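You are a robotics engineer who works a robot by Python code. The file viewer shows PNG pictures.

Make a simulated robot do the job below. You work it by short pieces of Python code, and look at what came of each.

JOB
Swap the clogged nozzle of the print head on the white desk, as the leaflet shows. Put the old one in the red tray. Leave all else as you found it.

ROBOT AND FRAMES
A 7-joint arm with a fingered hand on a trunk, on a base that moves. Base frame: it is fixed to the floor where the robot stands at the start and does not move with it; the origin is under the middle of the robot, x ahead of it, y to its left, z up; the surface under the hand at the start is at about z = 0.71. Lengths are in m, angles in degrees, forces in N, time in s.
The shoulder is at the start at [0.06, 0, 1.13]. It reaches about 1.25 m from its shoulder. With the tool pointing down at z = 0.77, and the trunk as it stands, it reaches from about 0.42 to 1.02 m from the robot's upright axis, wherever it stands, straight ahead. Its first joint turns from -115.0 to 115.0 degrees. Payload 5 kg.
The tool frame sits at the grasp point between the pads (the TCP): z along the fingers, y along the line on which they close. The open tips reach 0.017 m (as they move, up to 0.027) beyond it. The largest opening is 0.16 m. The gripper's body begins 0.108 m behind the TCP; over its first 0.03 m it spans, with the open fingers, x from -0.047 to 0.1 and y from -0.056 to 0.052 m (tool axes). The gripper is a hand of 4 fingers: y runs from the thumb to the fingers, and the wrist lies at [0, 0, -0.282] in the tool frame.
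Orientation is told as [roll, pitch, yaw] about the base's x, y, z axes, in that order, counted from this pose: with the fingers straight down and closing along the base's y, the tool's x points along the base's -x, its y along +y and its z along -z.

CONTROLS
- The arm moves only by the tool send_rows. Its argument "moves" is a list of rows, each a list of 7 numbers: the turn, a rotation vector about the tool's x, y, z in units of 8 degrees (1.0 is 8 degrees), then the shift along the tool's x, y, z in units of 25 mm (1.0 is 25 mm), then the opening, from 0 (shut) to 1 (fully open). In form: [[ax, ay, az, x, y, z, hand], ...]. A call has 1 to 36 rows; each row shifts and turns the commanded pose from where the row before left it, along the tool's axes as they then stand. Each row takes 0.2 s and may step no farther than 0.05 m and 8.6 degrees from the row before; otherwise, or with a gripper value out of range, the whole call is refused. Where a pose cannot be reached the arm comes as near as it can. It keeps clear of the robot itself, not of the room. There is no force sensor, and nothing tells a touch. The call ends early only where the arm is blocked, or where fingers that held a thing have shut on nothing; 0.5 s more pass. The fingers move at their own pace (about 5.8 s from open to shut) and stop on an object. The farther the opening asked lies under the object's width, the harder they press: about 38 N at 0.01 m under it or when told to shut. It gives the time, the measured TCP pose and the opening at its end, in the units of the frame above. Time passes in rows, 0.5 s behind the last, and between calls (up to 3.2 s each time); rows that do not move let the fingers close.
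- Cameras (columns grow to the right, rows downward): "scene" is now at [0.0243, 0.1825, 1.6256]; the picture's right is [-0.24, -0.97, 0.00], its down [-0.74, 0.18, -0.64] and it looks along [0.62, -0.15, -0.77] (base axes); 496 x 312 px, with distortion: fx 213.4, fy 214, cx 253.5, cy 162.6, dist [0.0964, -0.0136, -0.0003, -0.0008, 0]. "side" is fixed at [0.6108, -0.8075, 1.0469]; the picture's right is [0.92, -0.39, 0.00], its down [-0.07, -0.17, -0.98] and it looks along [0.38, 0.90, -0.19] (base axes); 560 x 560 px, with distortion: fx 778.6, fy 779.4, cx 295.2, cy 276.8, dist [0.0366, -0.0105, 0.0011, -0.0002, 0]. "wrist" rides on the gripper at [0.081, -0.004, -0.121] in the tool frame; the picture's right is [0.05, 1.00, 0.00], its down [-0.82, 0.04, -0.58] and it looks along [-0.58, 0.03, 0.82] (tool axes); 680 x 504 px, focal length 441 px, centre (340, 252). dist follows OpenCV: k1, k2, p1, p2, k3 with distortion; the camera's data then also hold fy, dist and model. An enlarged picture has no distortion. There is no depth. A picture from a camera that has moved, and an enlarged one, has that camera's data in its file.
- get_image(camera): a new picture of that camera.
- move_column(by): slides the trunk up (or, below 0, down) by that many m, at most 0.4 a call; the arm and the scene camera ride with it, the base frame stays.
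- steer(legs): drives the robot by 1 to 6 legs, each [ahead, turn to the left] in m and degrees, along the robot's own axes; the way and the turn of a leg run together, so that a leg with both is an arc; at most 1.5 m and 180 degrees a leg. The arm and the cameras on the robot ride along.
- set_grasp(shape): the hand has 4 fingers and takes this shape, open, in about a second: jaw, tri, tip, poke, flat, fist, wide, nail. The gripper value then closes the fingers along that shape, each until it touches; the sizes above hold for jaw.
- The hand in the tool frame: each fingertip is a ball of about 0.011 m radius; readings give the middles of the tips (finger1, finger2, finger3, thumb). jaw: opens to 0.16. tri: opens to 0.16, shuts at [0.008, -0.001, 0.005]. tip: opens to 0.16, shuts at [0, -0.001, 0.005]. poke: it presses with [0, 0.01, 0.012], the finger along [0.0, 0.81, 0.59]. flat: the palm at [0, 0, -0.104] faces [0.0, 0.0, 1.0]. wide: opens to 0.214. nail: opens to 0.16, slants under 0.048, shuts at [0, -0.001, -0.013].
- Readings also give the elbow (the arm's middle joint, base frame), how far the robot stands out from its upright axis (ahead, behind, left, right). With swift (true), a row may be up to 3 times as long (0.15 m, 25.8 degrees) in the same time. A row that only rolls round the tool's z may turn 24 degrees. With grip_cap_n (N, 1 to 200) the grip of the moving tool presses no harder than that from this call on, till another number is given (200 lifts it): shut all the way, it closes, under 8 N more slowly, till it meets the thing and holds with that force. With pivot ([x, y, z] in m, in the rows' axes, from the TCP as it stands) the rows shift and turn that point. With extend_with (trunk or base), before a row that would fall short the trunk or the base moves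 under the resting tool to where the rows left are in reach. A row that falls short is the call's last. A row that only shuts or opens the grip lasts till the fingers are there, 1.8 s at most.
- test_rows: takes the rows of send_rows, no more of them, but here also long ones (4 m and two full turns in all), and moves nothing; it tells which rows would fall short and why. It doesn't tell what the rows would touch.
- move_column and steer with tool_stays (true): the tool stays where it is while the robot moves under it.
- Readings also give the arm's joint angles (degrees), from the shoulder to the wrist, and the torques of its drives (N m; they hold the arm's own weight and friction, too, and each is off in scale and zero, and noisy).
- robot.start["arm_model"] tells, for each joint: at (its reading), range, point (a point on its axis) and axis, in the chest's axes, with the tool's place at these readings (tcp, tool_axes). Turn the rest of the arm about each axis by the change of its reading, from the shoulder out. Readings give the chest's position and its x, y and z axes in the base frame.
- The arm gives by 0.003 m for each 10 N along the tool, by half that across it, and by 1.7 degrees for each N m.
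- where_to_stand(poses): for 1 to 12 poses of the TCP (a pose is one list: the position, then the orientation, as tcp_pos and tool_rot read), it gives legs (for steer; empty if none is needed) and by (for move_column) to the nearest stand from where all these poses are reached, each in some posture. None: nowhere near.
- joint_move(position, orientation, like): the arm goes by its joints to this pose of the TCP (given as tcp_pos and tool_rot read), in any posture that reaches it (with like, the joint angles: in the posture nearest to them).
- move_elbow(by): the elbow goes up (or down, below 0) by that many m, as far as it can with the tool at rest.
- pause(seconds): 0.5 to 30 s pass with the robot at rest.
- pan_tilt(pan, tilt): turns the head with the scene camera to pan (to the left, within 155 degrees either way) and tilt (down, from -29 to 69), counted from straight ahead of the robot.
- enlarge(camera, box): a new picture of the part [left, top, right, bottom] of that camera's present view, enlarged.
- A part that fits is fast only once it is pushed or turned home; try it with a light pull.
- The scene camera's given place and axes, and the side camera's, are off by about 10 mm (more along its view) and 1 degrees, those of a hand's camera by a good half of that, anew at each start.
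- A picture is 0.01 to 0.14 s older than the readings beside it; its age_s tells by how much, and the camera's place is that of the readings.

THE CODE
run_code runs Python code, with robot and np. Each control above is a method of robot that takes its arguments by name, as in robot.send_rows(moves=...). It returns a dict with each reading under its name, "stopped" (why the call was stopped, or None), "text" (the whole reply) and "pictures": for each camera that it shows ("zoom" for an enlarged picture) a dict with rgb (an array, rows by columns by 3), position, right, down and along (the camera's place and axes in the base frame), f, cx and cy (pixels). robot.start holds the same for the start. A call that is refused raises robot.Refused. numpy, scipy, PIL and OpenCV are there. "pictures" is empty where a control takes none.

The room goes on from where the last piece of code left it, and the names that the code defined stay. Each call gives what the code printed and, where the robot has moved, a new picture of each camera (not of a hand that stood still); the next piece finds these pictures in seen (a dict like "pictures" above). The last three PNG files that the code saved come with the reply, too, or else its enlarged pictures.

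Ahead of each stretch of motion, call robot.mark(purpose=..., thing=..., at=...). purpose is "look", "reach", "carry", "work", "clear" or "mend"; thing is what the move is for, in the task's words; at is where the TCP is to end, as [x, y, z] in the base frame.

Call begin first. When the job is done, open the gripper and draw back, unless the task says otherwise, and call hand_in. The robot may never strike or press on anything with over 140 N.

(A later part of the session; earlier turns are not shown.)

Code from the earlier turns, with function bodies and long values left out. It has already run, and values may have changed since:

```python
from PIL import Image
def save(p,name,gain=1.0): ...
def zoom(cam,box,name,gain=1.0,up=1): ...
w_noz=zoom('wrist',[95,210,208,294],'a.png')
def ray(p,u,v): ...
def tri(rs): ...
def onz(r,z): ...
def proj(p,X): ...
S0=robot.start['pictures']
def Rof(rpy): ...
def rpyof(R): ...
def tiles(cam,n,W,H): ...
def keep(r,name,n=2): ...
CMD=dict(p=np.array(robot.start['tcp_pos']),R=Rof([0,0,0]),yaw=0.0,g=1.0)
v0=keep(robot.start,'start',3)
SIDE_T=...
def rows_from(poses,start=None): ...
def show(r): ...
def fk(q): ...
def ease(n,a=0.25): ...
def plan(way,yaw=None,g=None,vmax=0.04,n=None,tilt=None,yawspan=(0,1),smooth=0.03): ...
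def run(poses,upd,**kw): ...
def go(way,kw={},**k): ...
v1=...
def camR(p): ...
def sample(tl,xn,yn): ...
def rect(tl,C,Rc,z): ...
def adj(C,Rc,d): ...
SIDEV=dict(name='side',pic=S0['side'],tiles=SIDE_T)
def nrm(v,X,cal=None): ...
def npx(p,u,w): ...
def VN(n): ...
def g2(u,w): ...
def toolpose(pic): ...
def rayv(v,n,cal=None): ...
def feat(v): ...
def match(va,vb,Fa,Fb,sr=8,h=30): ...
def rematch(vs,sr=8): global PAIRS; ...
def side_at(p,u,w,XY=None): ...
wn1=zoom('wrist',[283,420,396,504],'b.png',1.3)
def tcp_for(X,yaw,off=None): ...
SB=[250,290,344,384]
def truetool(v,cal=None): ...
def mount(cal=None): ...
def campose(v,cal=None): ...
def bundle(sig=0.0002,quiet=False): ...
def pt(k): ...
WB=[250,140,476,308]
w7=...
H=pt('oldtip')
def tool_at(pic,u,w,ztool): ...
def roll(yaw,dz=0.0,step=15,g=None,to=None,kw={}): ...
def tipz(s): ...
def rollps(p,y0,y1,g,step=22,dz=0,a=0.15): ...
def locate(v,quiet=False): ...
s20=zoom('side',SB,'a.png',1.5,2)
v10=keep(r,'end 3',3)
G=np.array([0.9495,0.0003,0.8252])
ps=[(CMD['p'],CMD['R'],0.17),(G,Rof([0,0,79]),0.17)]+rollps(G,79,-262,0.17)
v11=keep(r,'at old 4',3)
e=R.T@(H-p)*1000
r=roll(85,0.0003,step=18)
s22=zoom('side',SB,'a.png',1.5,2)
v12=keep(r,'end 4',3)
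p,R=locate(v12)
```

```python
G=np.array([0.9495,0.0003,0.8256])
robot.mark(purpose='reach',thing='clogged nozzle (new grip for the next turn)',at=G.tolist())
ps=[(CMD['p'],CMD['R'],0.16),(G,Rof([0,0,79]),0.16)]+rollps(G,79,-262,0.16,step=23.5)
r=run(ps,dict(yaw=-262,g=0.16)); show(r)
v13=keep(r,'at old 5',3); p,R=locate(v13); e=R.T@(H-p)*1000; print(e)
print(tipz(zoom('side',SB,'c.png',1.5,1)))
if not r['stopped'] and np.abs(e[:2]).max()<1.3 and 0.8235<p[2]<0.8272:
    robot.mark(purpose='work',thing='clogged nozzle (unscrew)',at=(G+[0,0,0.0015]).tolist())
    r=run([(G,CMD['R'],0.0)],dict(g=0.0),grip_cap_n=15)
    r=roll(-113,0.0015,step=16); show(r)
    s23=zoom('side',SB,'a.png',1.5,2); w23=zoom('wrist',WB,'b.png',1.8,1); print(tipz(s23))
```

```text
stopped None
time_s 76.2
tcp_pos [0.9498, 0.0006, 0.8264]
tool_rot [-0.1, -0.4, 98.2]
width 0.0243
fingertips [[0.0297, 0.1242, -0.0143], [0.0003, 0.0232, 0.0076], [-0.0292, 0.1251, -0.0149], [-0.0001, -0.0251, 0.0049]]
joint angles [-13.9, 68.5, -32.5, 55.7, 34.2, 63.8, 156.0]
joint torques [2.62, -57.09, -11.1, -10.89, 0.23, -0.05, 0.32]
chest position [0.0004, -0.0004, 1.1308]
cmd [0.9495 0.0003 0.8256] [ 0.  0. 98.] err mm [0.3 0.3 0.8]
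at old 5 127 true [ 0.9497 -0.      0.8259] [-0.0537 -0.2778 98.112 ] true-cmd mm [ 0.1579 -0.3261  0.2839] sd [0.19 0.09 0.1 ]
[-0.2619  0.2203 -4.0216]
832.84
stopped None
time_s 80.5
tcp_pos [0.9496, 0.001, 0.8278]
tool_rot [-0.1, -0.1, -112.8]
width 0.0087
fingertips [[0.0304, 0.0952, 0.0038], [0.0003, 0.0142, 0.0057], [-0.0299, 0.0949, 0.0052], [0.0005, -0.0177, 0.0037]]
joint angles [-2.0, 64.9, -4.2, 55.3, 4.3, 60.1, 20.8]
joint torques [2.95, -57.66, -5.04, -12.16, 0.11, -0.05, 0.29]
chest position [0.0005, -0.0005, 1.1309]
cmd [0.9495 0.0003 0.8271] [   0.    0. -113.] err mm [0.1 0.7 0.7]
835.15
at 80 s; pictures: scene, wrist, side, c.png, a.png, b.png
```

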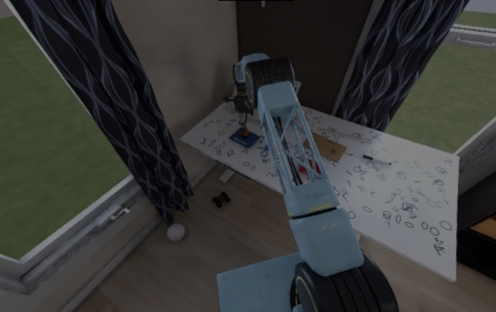

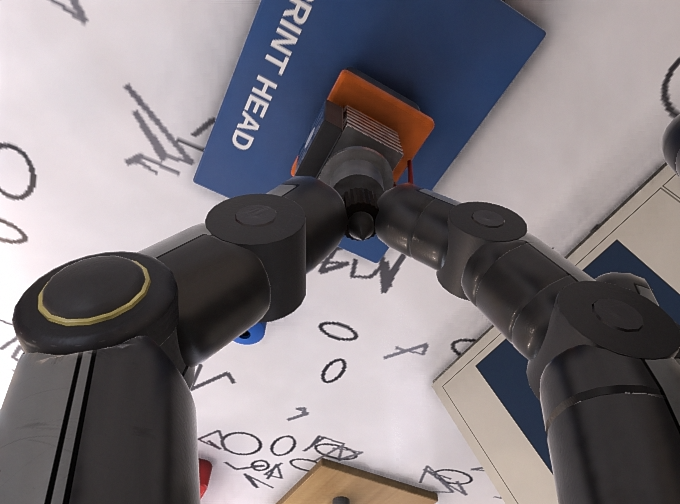

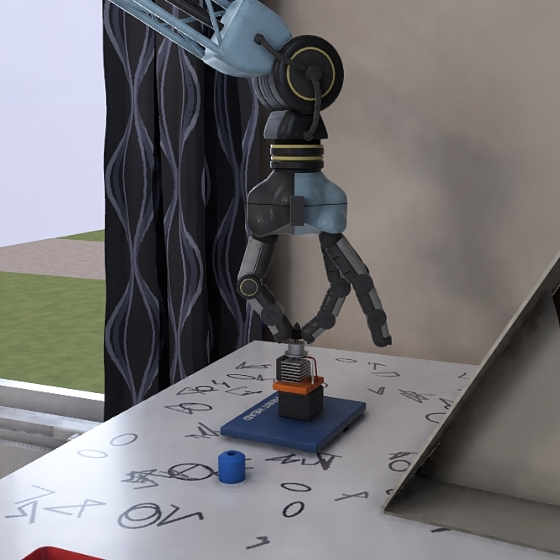

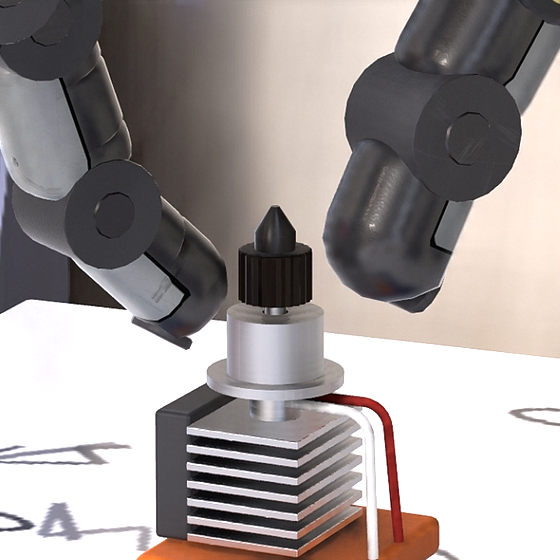

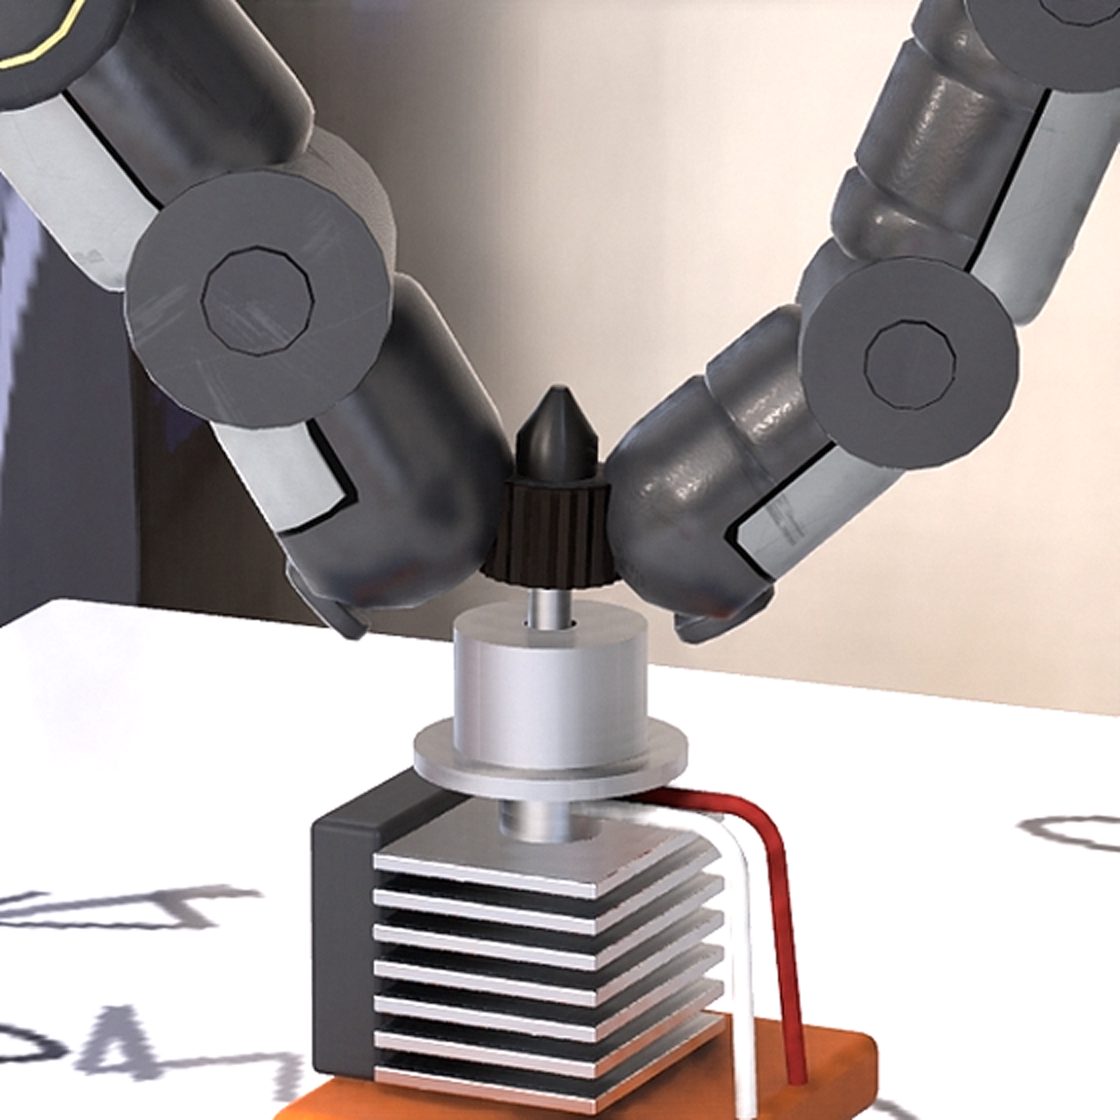

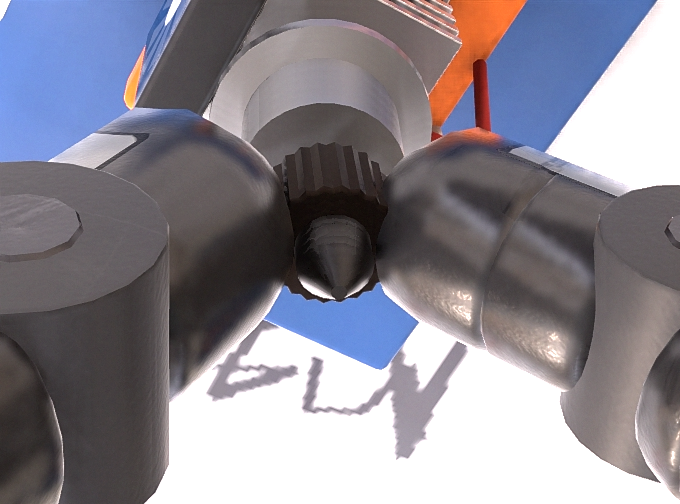

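```python
G=CMD['p']+[0,0,0.028]
robot.mark(purpose='carry',thing='clogged nozzle (draw it out)',at=G.tolist())
r=go([G],vmax=0.007); show(r)
v14=keep(r,'old out',3); p,R=locate(v14)
s24=zoom('side',SB,'a.png',1.5,2); w24=zoom('wrist',[250,100,476,268],'b.png',1.8,2)
print('tray corner',tri([rayv(v0,npx(v0['pic'],244,166)),rayv(v1,npx(v1['pic'],220,440))]))
for z in (0.74,0.745):
    print([onz(rayv(v0,npx(v0['pic'],*uv)),z) for uv in [(129,63),(244,168),(317,98)]])
print('new nozzle',tri([rayv(v0,npx(w_noz,306,312)),rayv(v1,npx(wn1,320,507))]))
Image.fromarray(v0['tiles'][0]['rgb']).save('c.png')
```

```text
stopped None
time_s 81.9
tcp_pos [0.9488, 0.0024, 0.8567]
tool_rot [-0.1, -0.3, -113.0]
width 0.0087
fingertips [[0.0304, 0.0952, 0.0038], [0.0003, 0.0142, 0.0057], [-0.0299, 0.0949, 0.0052], [0.0005, -0.0177, 0.0037]]
joint angles [-2.1, 62.9, -4.4, 55.6, 4.3, 61.8, 21.0]
joint torques [2.84, -56.28, -4.51, -12.1, 0.2, -0.35, 0.29]
chest position [0.0002, -0.0005, 1.1308]
cmd [0.9495 0.0003 0.8551] [   0.    0. -113.] err mm [-0.7  2.1  1.6]
old out 281 true [0.949  0.0008 0.8559] [  -0.1126   -0.1829 -113.0239] true-cmd mm [-0.5004  0.5488  0.7791] sd [0.13 0.1  0.16]
tray corner (array([ 0.7111, -0.2786,  0.7175]), [0.0043, 0.0043])
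[array([ 0.6226, -0.3581,  0.74  ]), array([ 0.7058, -0.2773,  0.74  ]), array([ 0.6425, -0.2141,  0.74  ])]
[array([ 0.6214, -0.3559,  0.745 ]), array([ 0.7035, -0.2763,  0.745 ]), array([ 0.641 , -0.2139,  0.745 ])]
new nozzle (array([ 0.8042, -0.3789,  0.7525]), [0.0001, 0.0001])
at 82 s; pictures: scene, wrist, side, a.png, b.png, c.png
```

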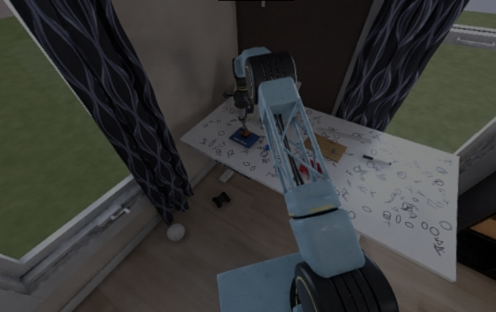

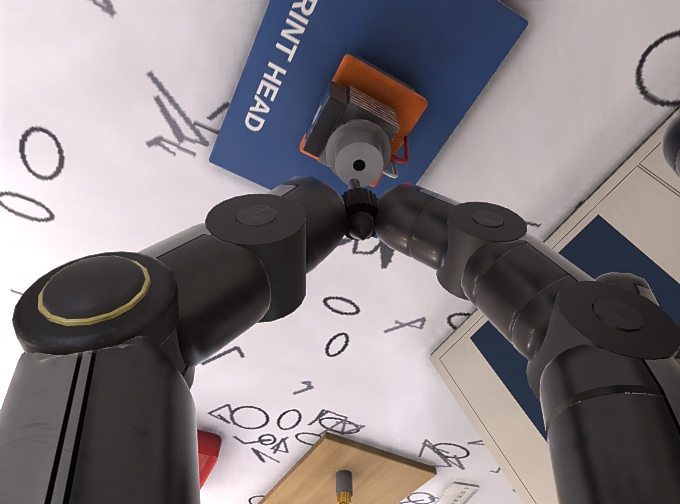

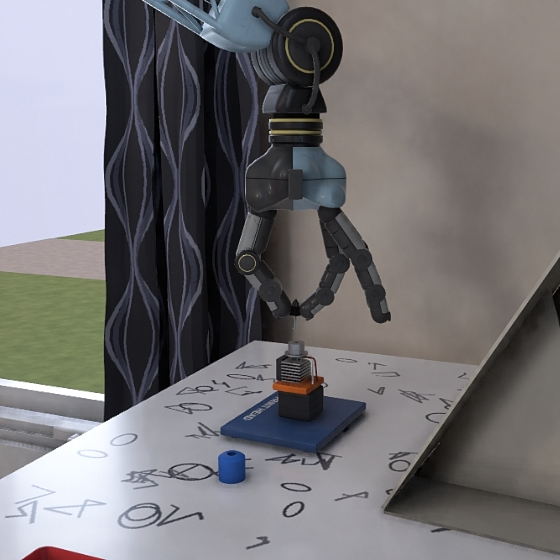

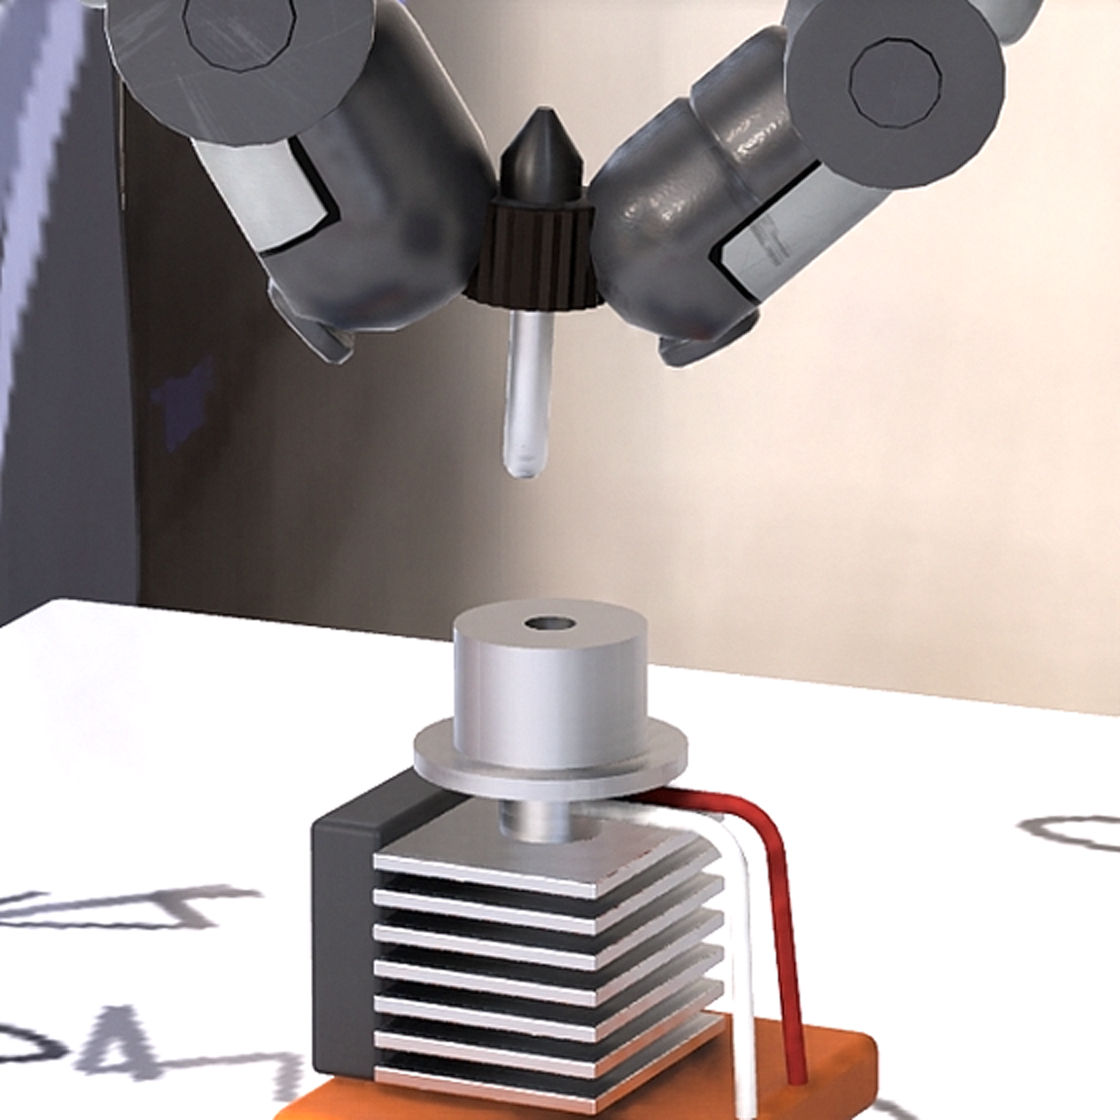

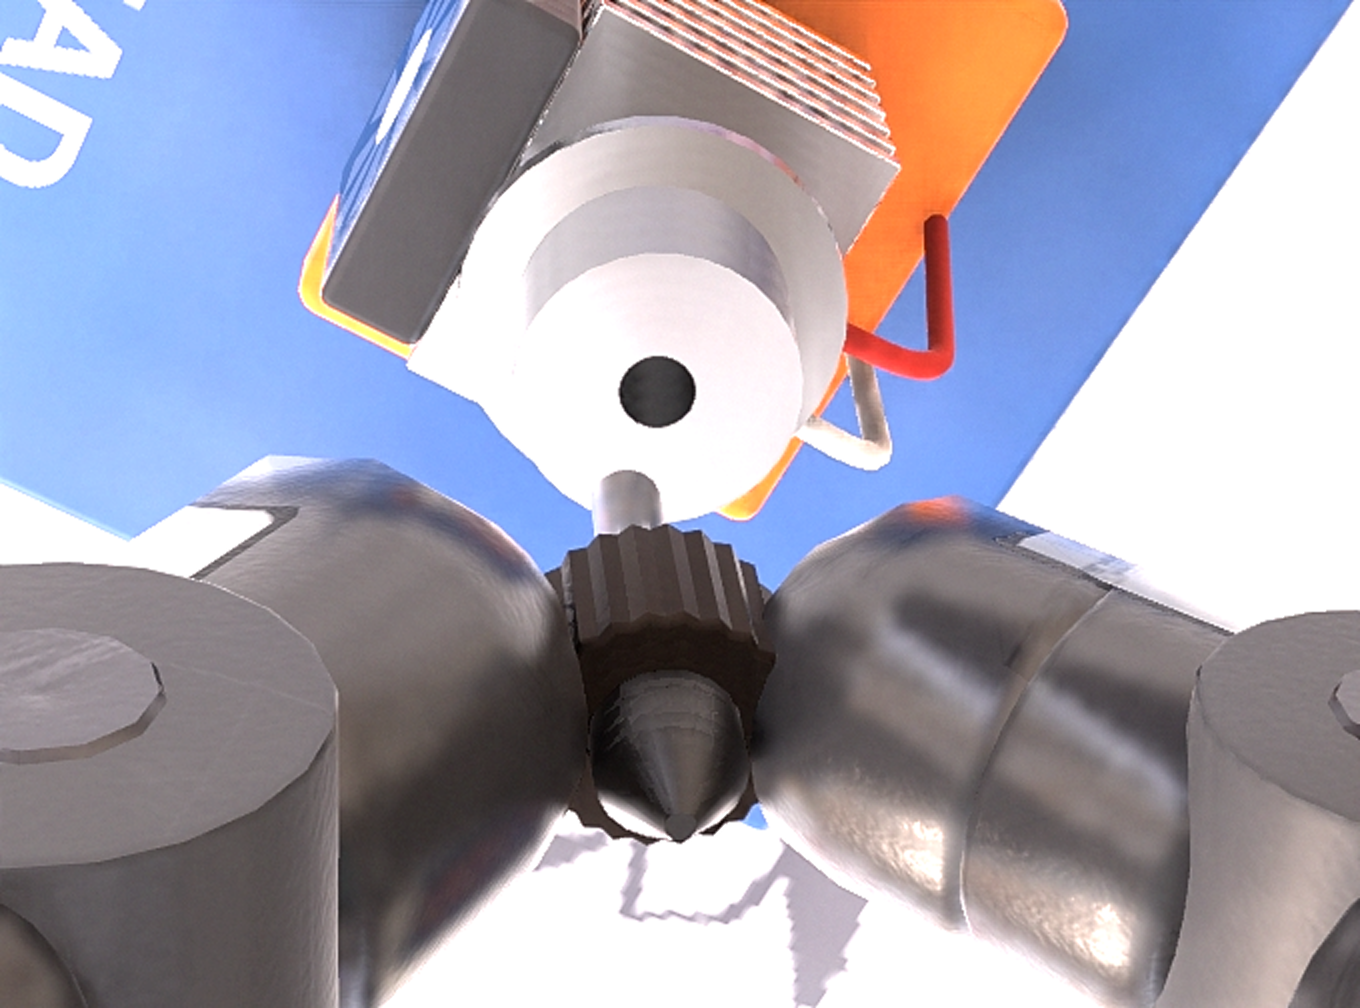

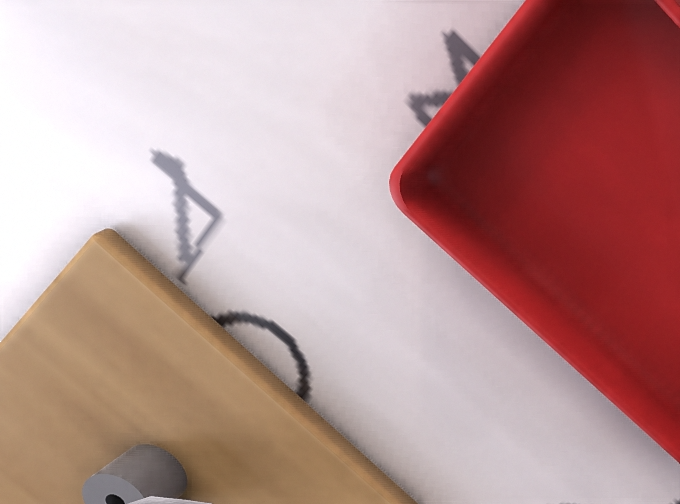

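```python
HOLE,e=tri([rayv(SIDEV,npx(s24,550/2,623/2)),rayv(v14,npx(w24,657.5/2,392/2))]); print('hole',HOLE,e)
TIPo,e=tri([rayv(SIDEV,npx(s24,544.5/2,108/2)),rayv(v14,npx(w24,681/2,827/2))]); print('tip',TIPo,e,R.T@(TIPo-p))
print('stem end',side_at(s24,525/2,476/2))
print('rim',tri([rayv(v0,npx(v0['pic'],314,98)),rayv(SIDEV,npx(SIDE_T[0],135,517))]))
T=np.array([0.631,-0.288,0.752])
robot.mark(purpose='carry',thing='clogged nozzle to the red tray',at=T.tolist())
p=CMD['p']
ps,u=plan([p+[-0.04,-0.04,0.01],[T[0],T[1],0.82],T],yaw=-46,vmax=0.04,yawspan=(0.05,0.85),smooth=0.04)
t=robot.test_rows(moves=rows_from(ps))['text']; print(len(ps),t)
if t.startswith('every'):
    r=run(ps,u); show(r); v15=keep(r,'tray',3)
    w25=zoom('wrist',WB,'b.png',1.8,1)
    u_,w_=proj(S0['scene'],T); zoom('scene',[int(u_-40),int(w_-30),int(u_+40),int(w_+20)],'a.png',2,2)
```

```text
hole [0.9494 0.0003 0.8115] [0.0, 0.0]
tip [0.949  0.0006 0.8629] [0.0001, 0.0001] [-0.0003  0.0001 -0.007 ]
stem end (-2.51, 0.8263)
rim (array([ 0.6462, -0.2166,  0.7342]), [0.0019, 0.0019])
15 every row is in reach
fingertips at the last pose, as now bent (base frame): [[0.679, -0.2, 0.748], [0.642, -0.278, 0.746], [0.721, -0.244, 0.747], [0.619, -0.3, 0.749]]
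stopped None
time_s 85.5
tcp_pos [0.6326, -0.2886, 0.7534]
tool_rot [-0.1, 0.0, -45.9]
width 0.0088
fingertips [[0.0304, 0.0952, 0.0038], [0.0003, 0.0142, 0.0057], [-0.0299, 0.0949, 0.0052], [0.0005, -0.0177, 0.0037]]
joint angles [33.9, 48.7, 9.3, 105.9, -16.1, 26.7, -57.3]
joint torques [5.13, -44.18, -1.88, -8.38, 0.1, -0.12, 0.4]
chest position [0.0002, -0.0007, 1.1309]
cmd [ 0.631 -0.288  0.752] [  0.   0. -46.] err mm [ 1.6 -0.6  1.4]
at 85 s; pictures: scene, wrist, side, b.png, a.png
```

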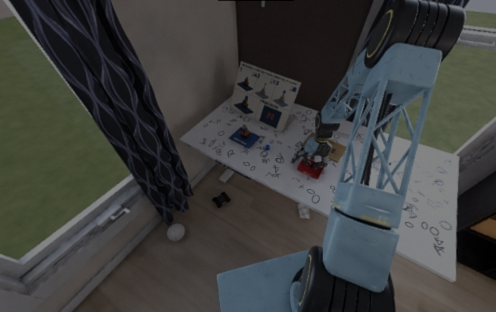

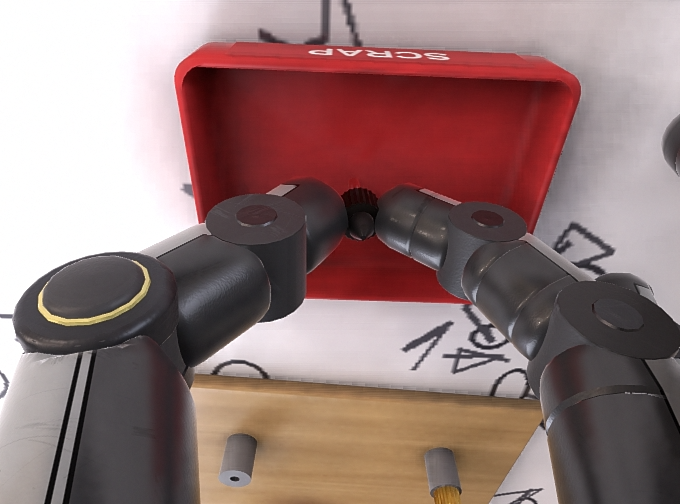

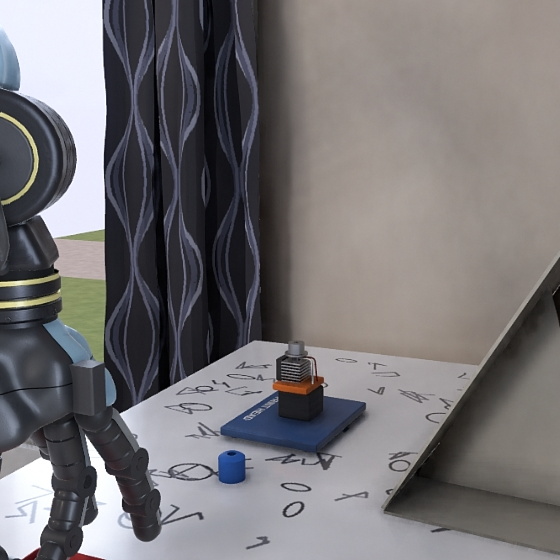

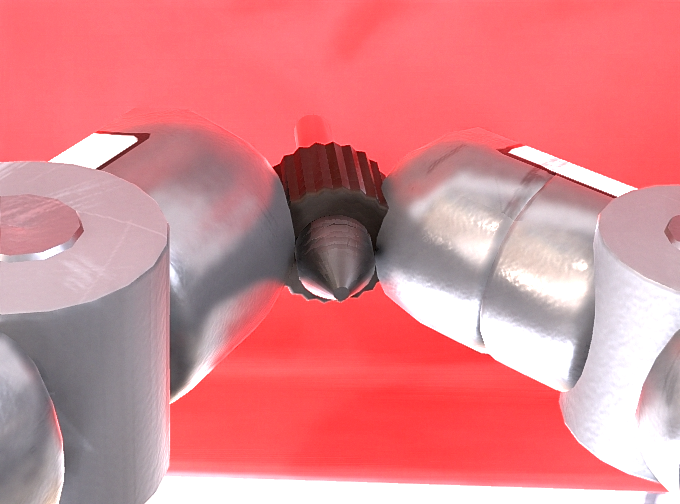

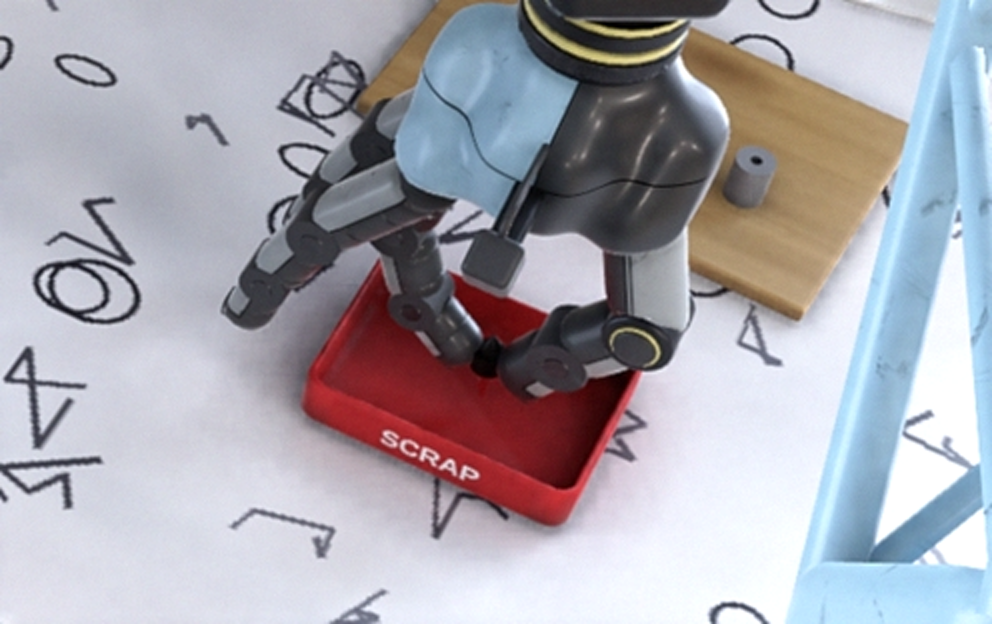

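```python
T=CMD['p']+[0,0,-0.0075]
robot.mark(purpose='carry',thing='clogged nozzle to the red tray',at=T.tolist())
r=run([(T+[0,0,0.003],CMD['R'],0.0),(T,CMD['R'],0.0),(T,CMD['R'],0.2)],dict(g=0.2)); show(r)
save(robot.get_image(camera='wrist')['pictures']['wrist'],'c.png')
NN=np.array([0.8042,-0.3789,0.7525])
G=np.array([NN[0]-0.0005,NN[1],0.7545])
robot.mark(purpose='reach',thing='new nozzle',at=G.tolist())
ps,u=plan([T+[0,0,0.055],G+[0,0,0.05],G+[0,0,0.004]],yaw=5,g=0.19,vmax=0.03,yawspan=(0.15,0.85),smooth=0.025)
ps+=[(G,ps[-1][1],0.19)]
t=robot.test_rows(moves=rows_from(ps))['text']; print(np.array([q[0] for q in ps]),t)
if t.startswith('every') and not r['stopped']:
    r=run(ps,u); show(r); v16=keep(r,'at new',3)
    w26=zoom('wrist',WB,'b.png',1.2,2)
    u_,w_=proj(S0['scene'],[0.72,-0.33,0.74]); zoom('scene',[int(u_-40),int(w_-25),int(u_+40),int(w_+25)],'a.png',2,2)
```

```text
stopped None
time_s 88.0
tcp_pos [0.6314, -0.2891, 0.7445]
tool_rot [-0.1, -0.1, -45.9]
width 0.0347
fingertips [[0.0303, 0.1246, -0.0145], [0.0004, 0.0267, 0.0057], [-0.0302, 0.1214, -0.0114], [0.0, -0.029, 0.0041]]
joint angles [33.7, 49.5, 9.0, 105.8, -16.3, 26.0, -57.1]
joint torques [2.78, -43.07, -1.35, -8.35, 0.07, -0.2, 0.28]
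chest position [0.0003, -0.0007, 1.1308]
cmd [ 0.631  -0.288   0.7445] [  0.   0. -46.] err mm [ 0.4 -1.1  0. ]
[[ 0.631  -0.288   0.7534]
 [ 0.631  -0.288   0.7717]
 [ 0.6395 -0.2925  0.7961]
 [ 0.6638 -0.3052  0.8004]
 [ 0.6886 -0.3183  0.8012]
 [ 0.7135 -0.3314  0.8019]
 [ 0.7384 -0.3445  0.8026]
 [ 0.7632 -0.3576  0.8033]
 [ 0.7881 -0.3707  0.8035]
 [ 0.8036 -0.3788  0.7857]
 [ 0.8037 -0.3789  0.7674]
 [ 0.8037 -0.3789  0.7585]
 [ 0.8037 -0.3789  0.7545]] every row is in reach
fingertips at the last pose, as now bent (base frame): [[0.764, -0.257, 0.769], [0.802, -0.352, 0.748], [0.824, -0.256, 0.766], [0.807, -0.408, 0.75]]
stopped None
time_s 91.0
tcp_pos [0.8044, -0.3796, 0.7532]
tool_rot [0.1, 0.0, 5.0]
width 0.0294
fingertips [[0.0301, 0.1236, -0.015], [0.0, 0.0261, 0.0063], [-0.0291, 0.1254, -0.0152], [0.0003, -0.0276, 0.0046]]
joint angles [39.8, 66.0, 23.8, 68.9, -28.2, 50.7, -105.9]
joint torques [3.0, -55.13, 2.04, -9.72, 0.36, -0.21, 0.28]
chest position [0.0003, -0.0007, 1.1308]
cmd [ 0.8037 -0.3789  0.7545] [0. 0. 5.] err mm [ 0.7 -0.7 -1.3]
at 91 s; pictures: scene, wrist, side, c.png, b.png, a.png
```

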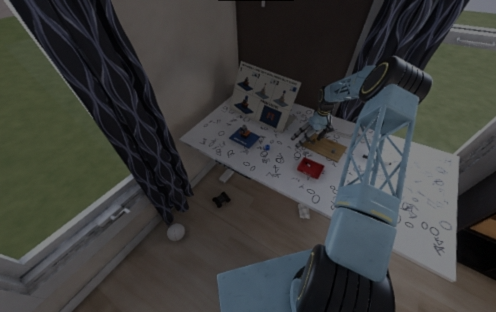

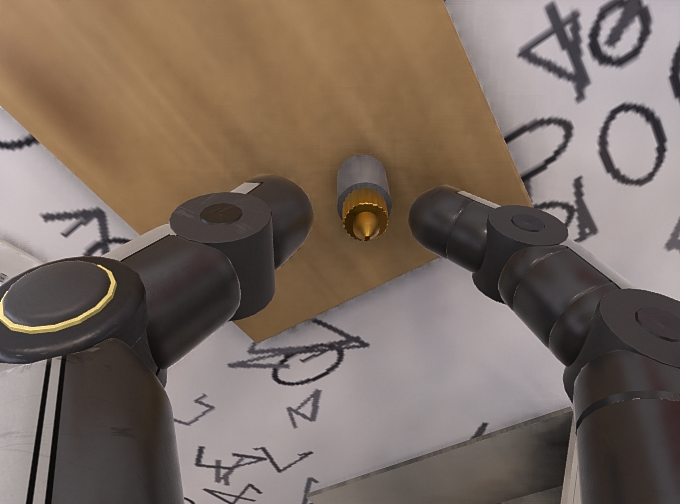

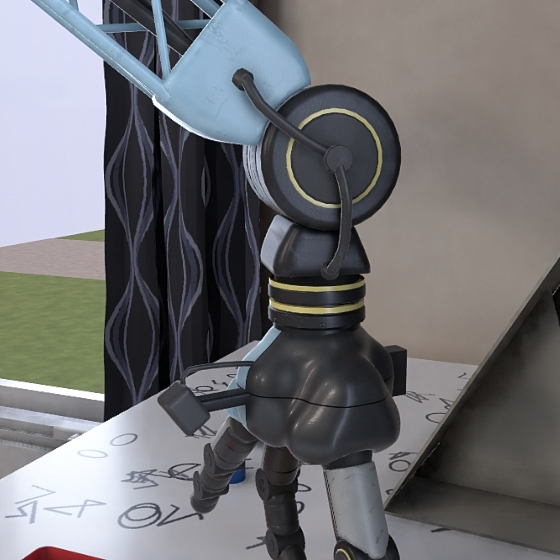

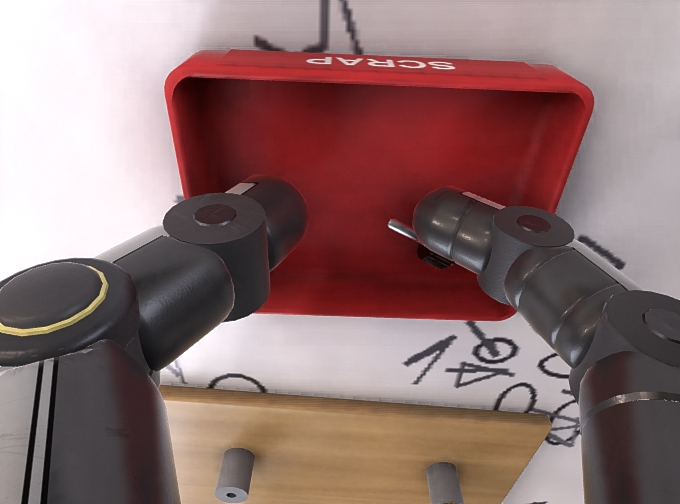

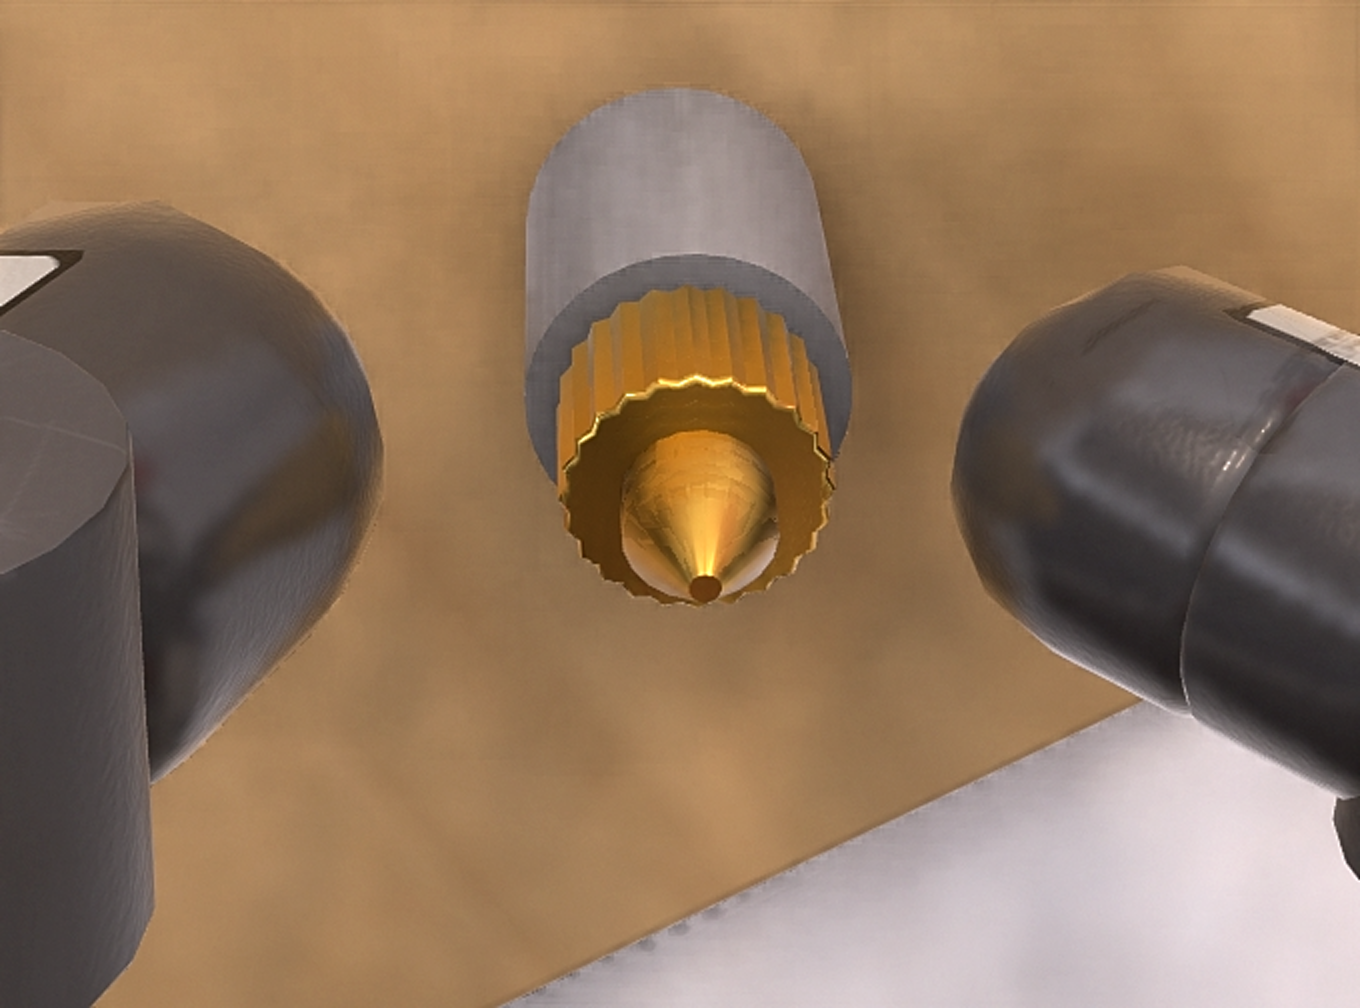

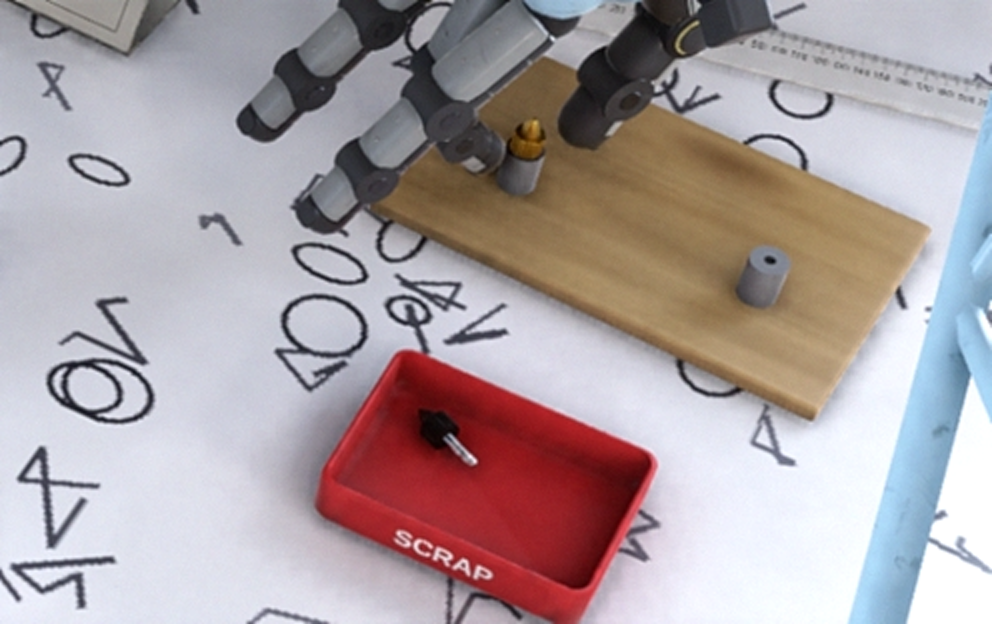

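```python
p,R=locate(v16)
NT,e=tri([rayv(v0,npx(w_noz,287,344)),rayv(v16,npx(w26,705/2,588/2))]); print(NT,e,R.T@(NT-p)*1000)
print(tool_at(w26,705/2,588/2,p[2]-0.7612)*1000)
for pic,l,rr_,z in [(w26,(557,490),(836,490),0),(w7,(548,478),(817,478),0)]:
    print((rr_[0]-l[0]))
```

```text
at new 65 true [ 0.8044 -0.3802  0.7535] [ 0.1245 -0.0499  4.9728] true-cmd mm [ 0.6833 -1.3158 -1.018 ] sd [0.07 0.1  0.12]
[ 0.8043 -0.3789  0.7608] [0.0, 0.0] [-0.0678  1.3332 -7.3583]
[ 0.1856  1.2947 -7.718 ]
279
269
at 91 s; pictures: none, as the robot has not moved
```

```python
G=CMD['p']+CMD['R']@np.array([0.0,0.0012,-0.0002])
robot.mark(purpose='reach',thing='new nozzle',at=G.tolist())
r=run([(G,CMD['R'],0.15),(G,CMD['R'],0.0)],dict(g=0.0),grip_cap_n=15); show(r)
w27=zoom('wrist',WB,'b.png',1.2,2)
```

```text
stopped None
time_s 92.9
tcp_pos [0.8049, -0.3781, 0.7533]
tool_rot [0.1, -0.1, 5.0]
width 0.0109
fingertips [[0.0298, 0.112, -0.0038], [-0.0001, 0.0151, 0.0055], [-0.0305, 0.1123, -0.0039], [0.0001, -0.016, 0.0035]]
joint angles [39.8, 65.8, 23.8, 69.2, -28.2, 50.6, -105.7]
joint torques [3.31, -54.59, 2.26, -9.81, 0.28, -0.28, 0.34]
chest position [0.0003, -0.0008, 1.1308]
cmd [ 0.8036 -0.3777  0.7547] [0. 0. 5.] err mm [ 1.3046 -0.3954 -1.4   ]
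at 93 s; pictures: scene, wrist, side, b.png
```

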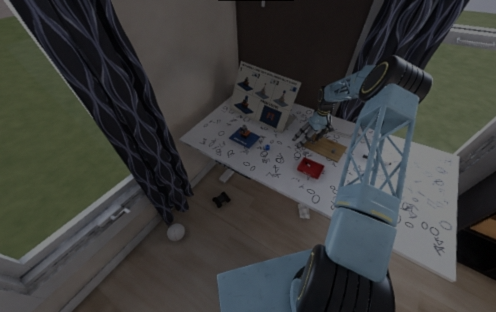

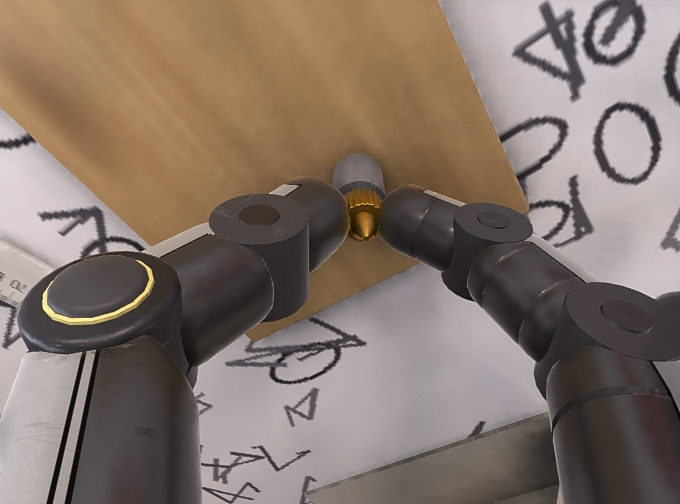

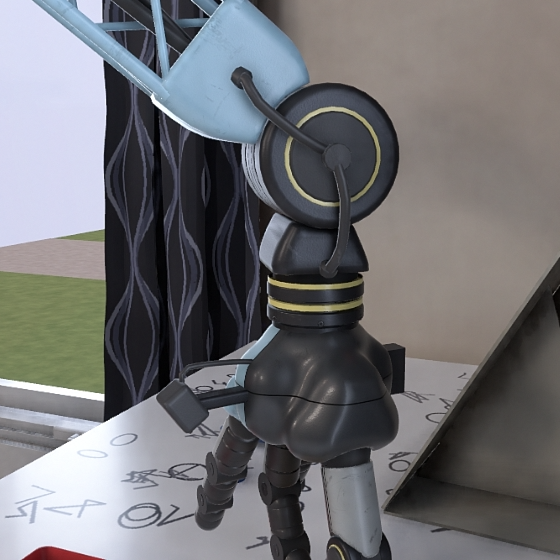

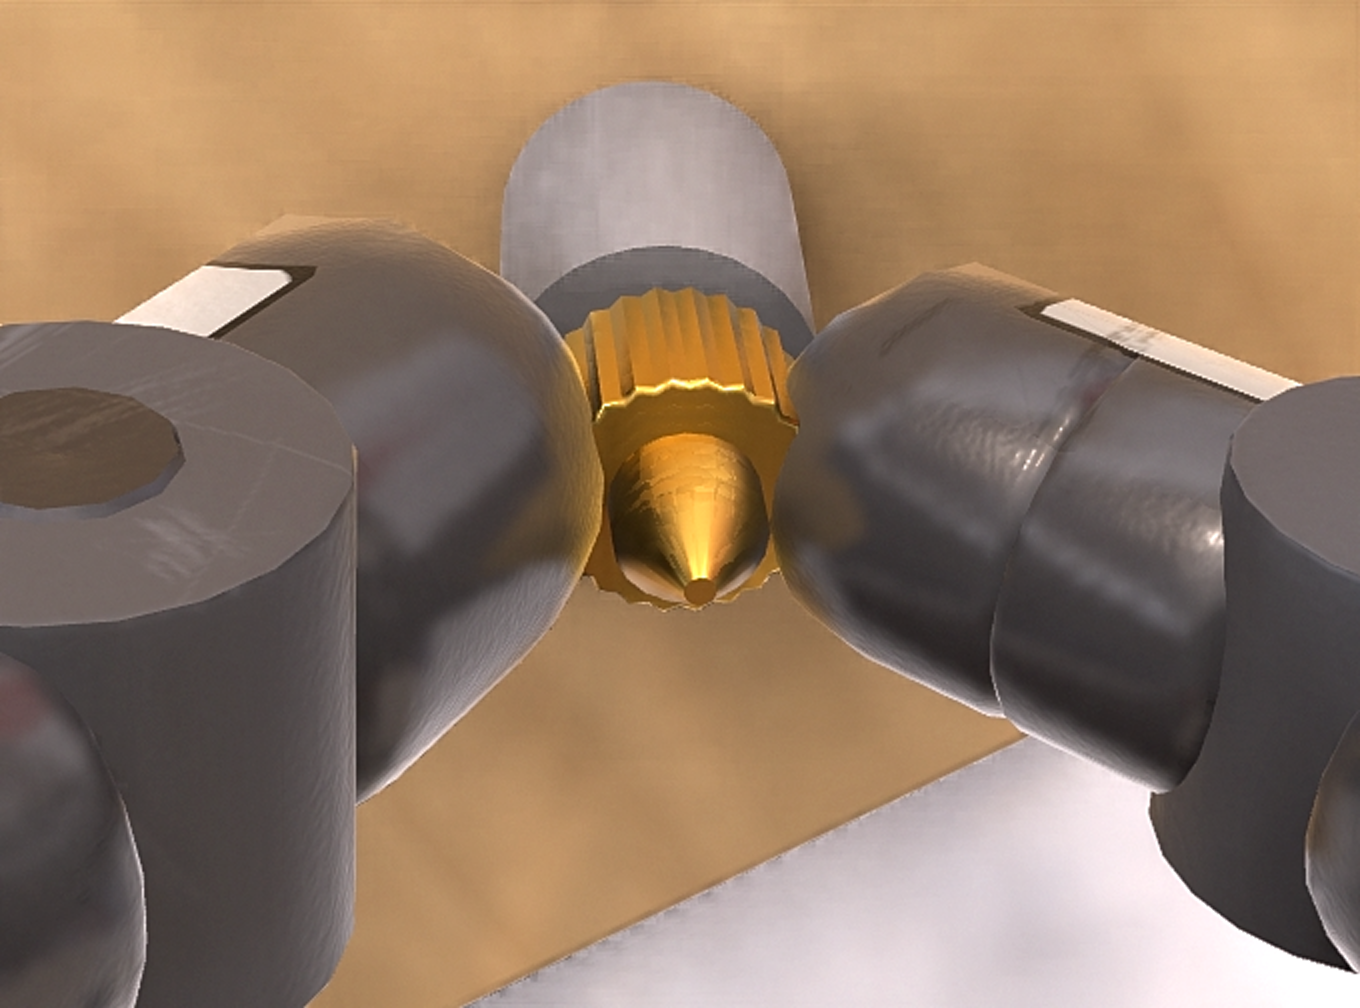

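```python
G=CMD['p']+[0,0,0.03]
robot.mark(purpose='carry',thing='new nozzle (out of its holder)',at=G.tolist())
r=go([G],vmax=0.007); show(r)
w28=zoom('wrist',WB,'b.png',1.2,2)
```

```text
stopped None
time_s 94.5
tcp_pos [0.8056, -0.3776, 0.7848]
tool_rot [0.1, -0.1, 5.0]
width 0.0108
fingertips [[0.0296, 0.0956, 0.0041], [-0.0001, 0.0151, 0.0055], [-0.0299, 0.0941, 0.004], [0.0001, -0.016, 0.0035]]
joint angles [40.0, 63.5, 24.3, 69.7, -27.5, 52.4, -106.0]
joint torques [2.31, -53.03, 1.86, -10.92, 0.17, -0.05, 0.38]
chest position [0.0001, -0.0007, 1.1308]
cmd [ 0.8036 -0.3777  0.7847] [0. 0. 5.] err mm [2.0046 0.1046 0.1   ]
at 94 s; pictures: scene, wrist, side, b.png
```

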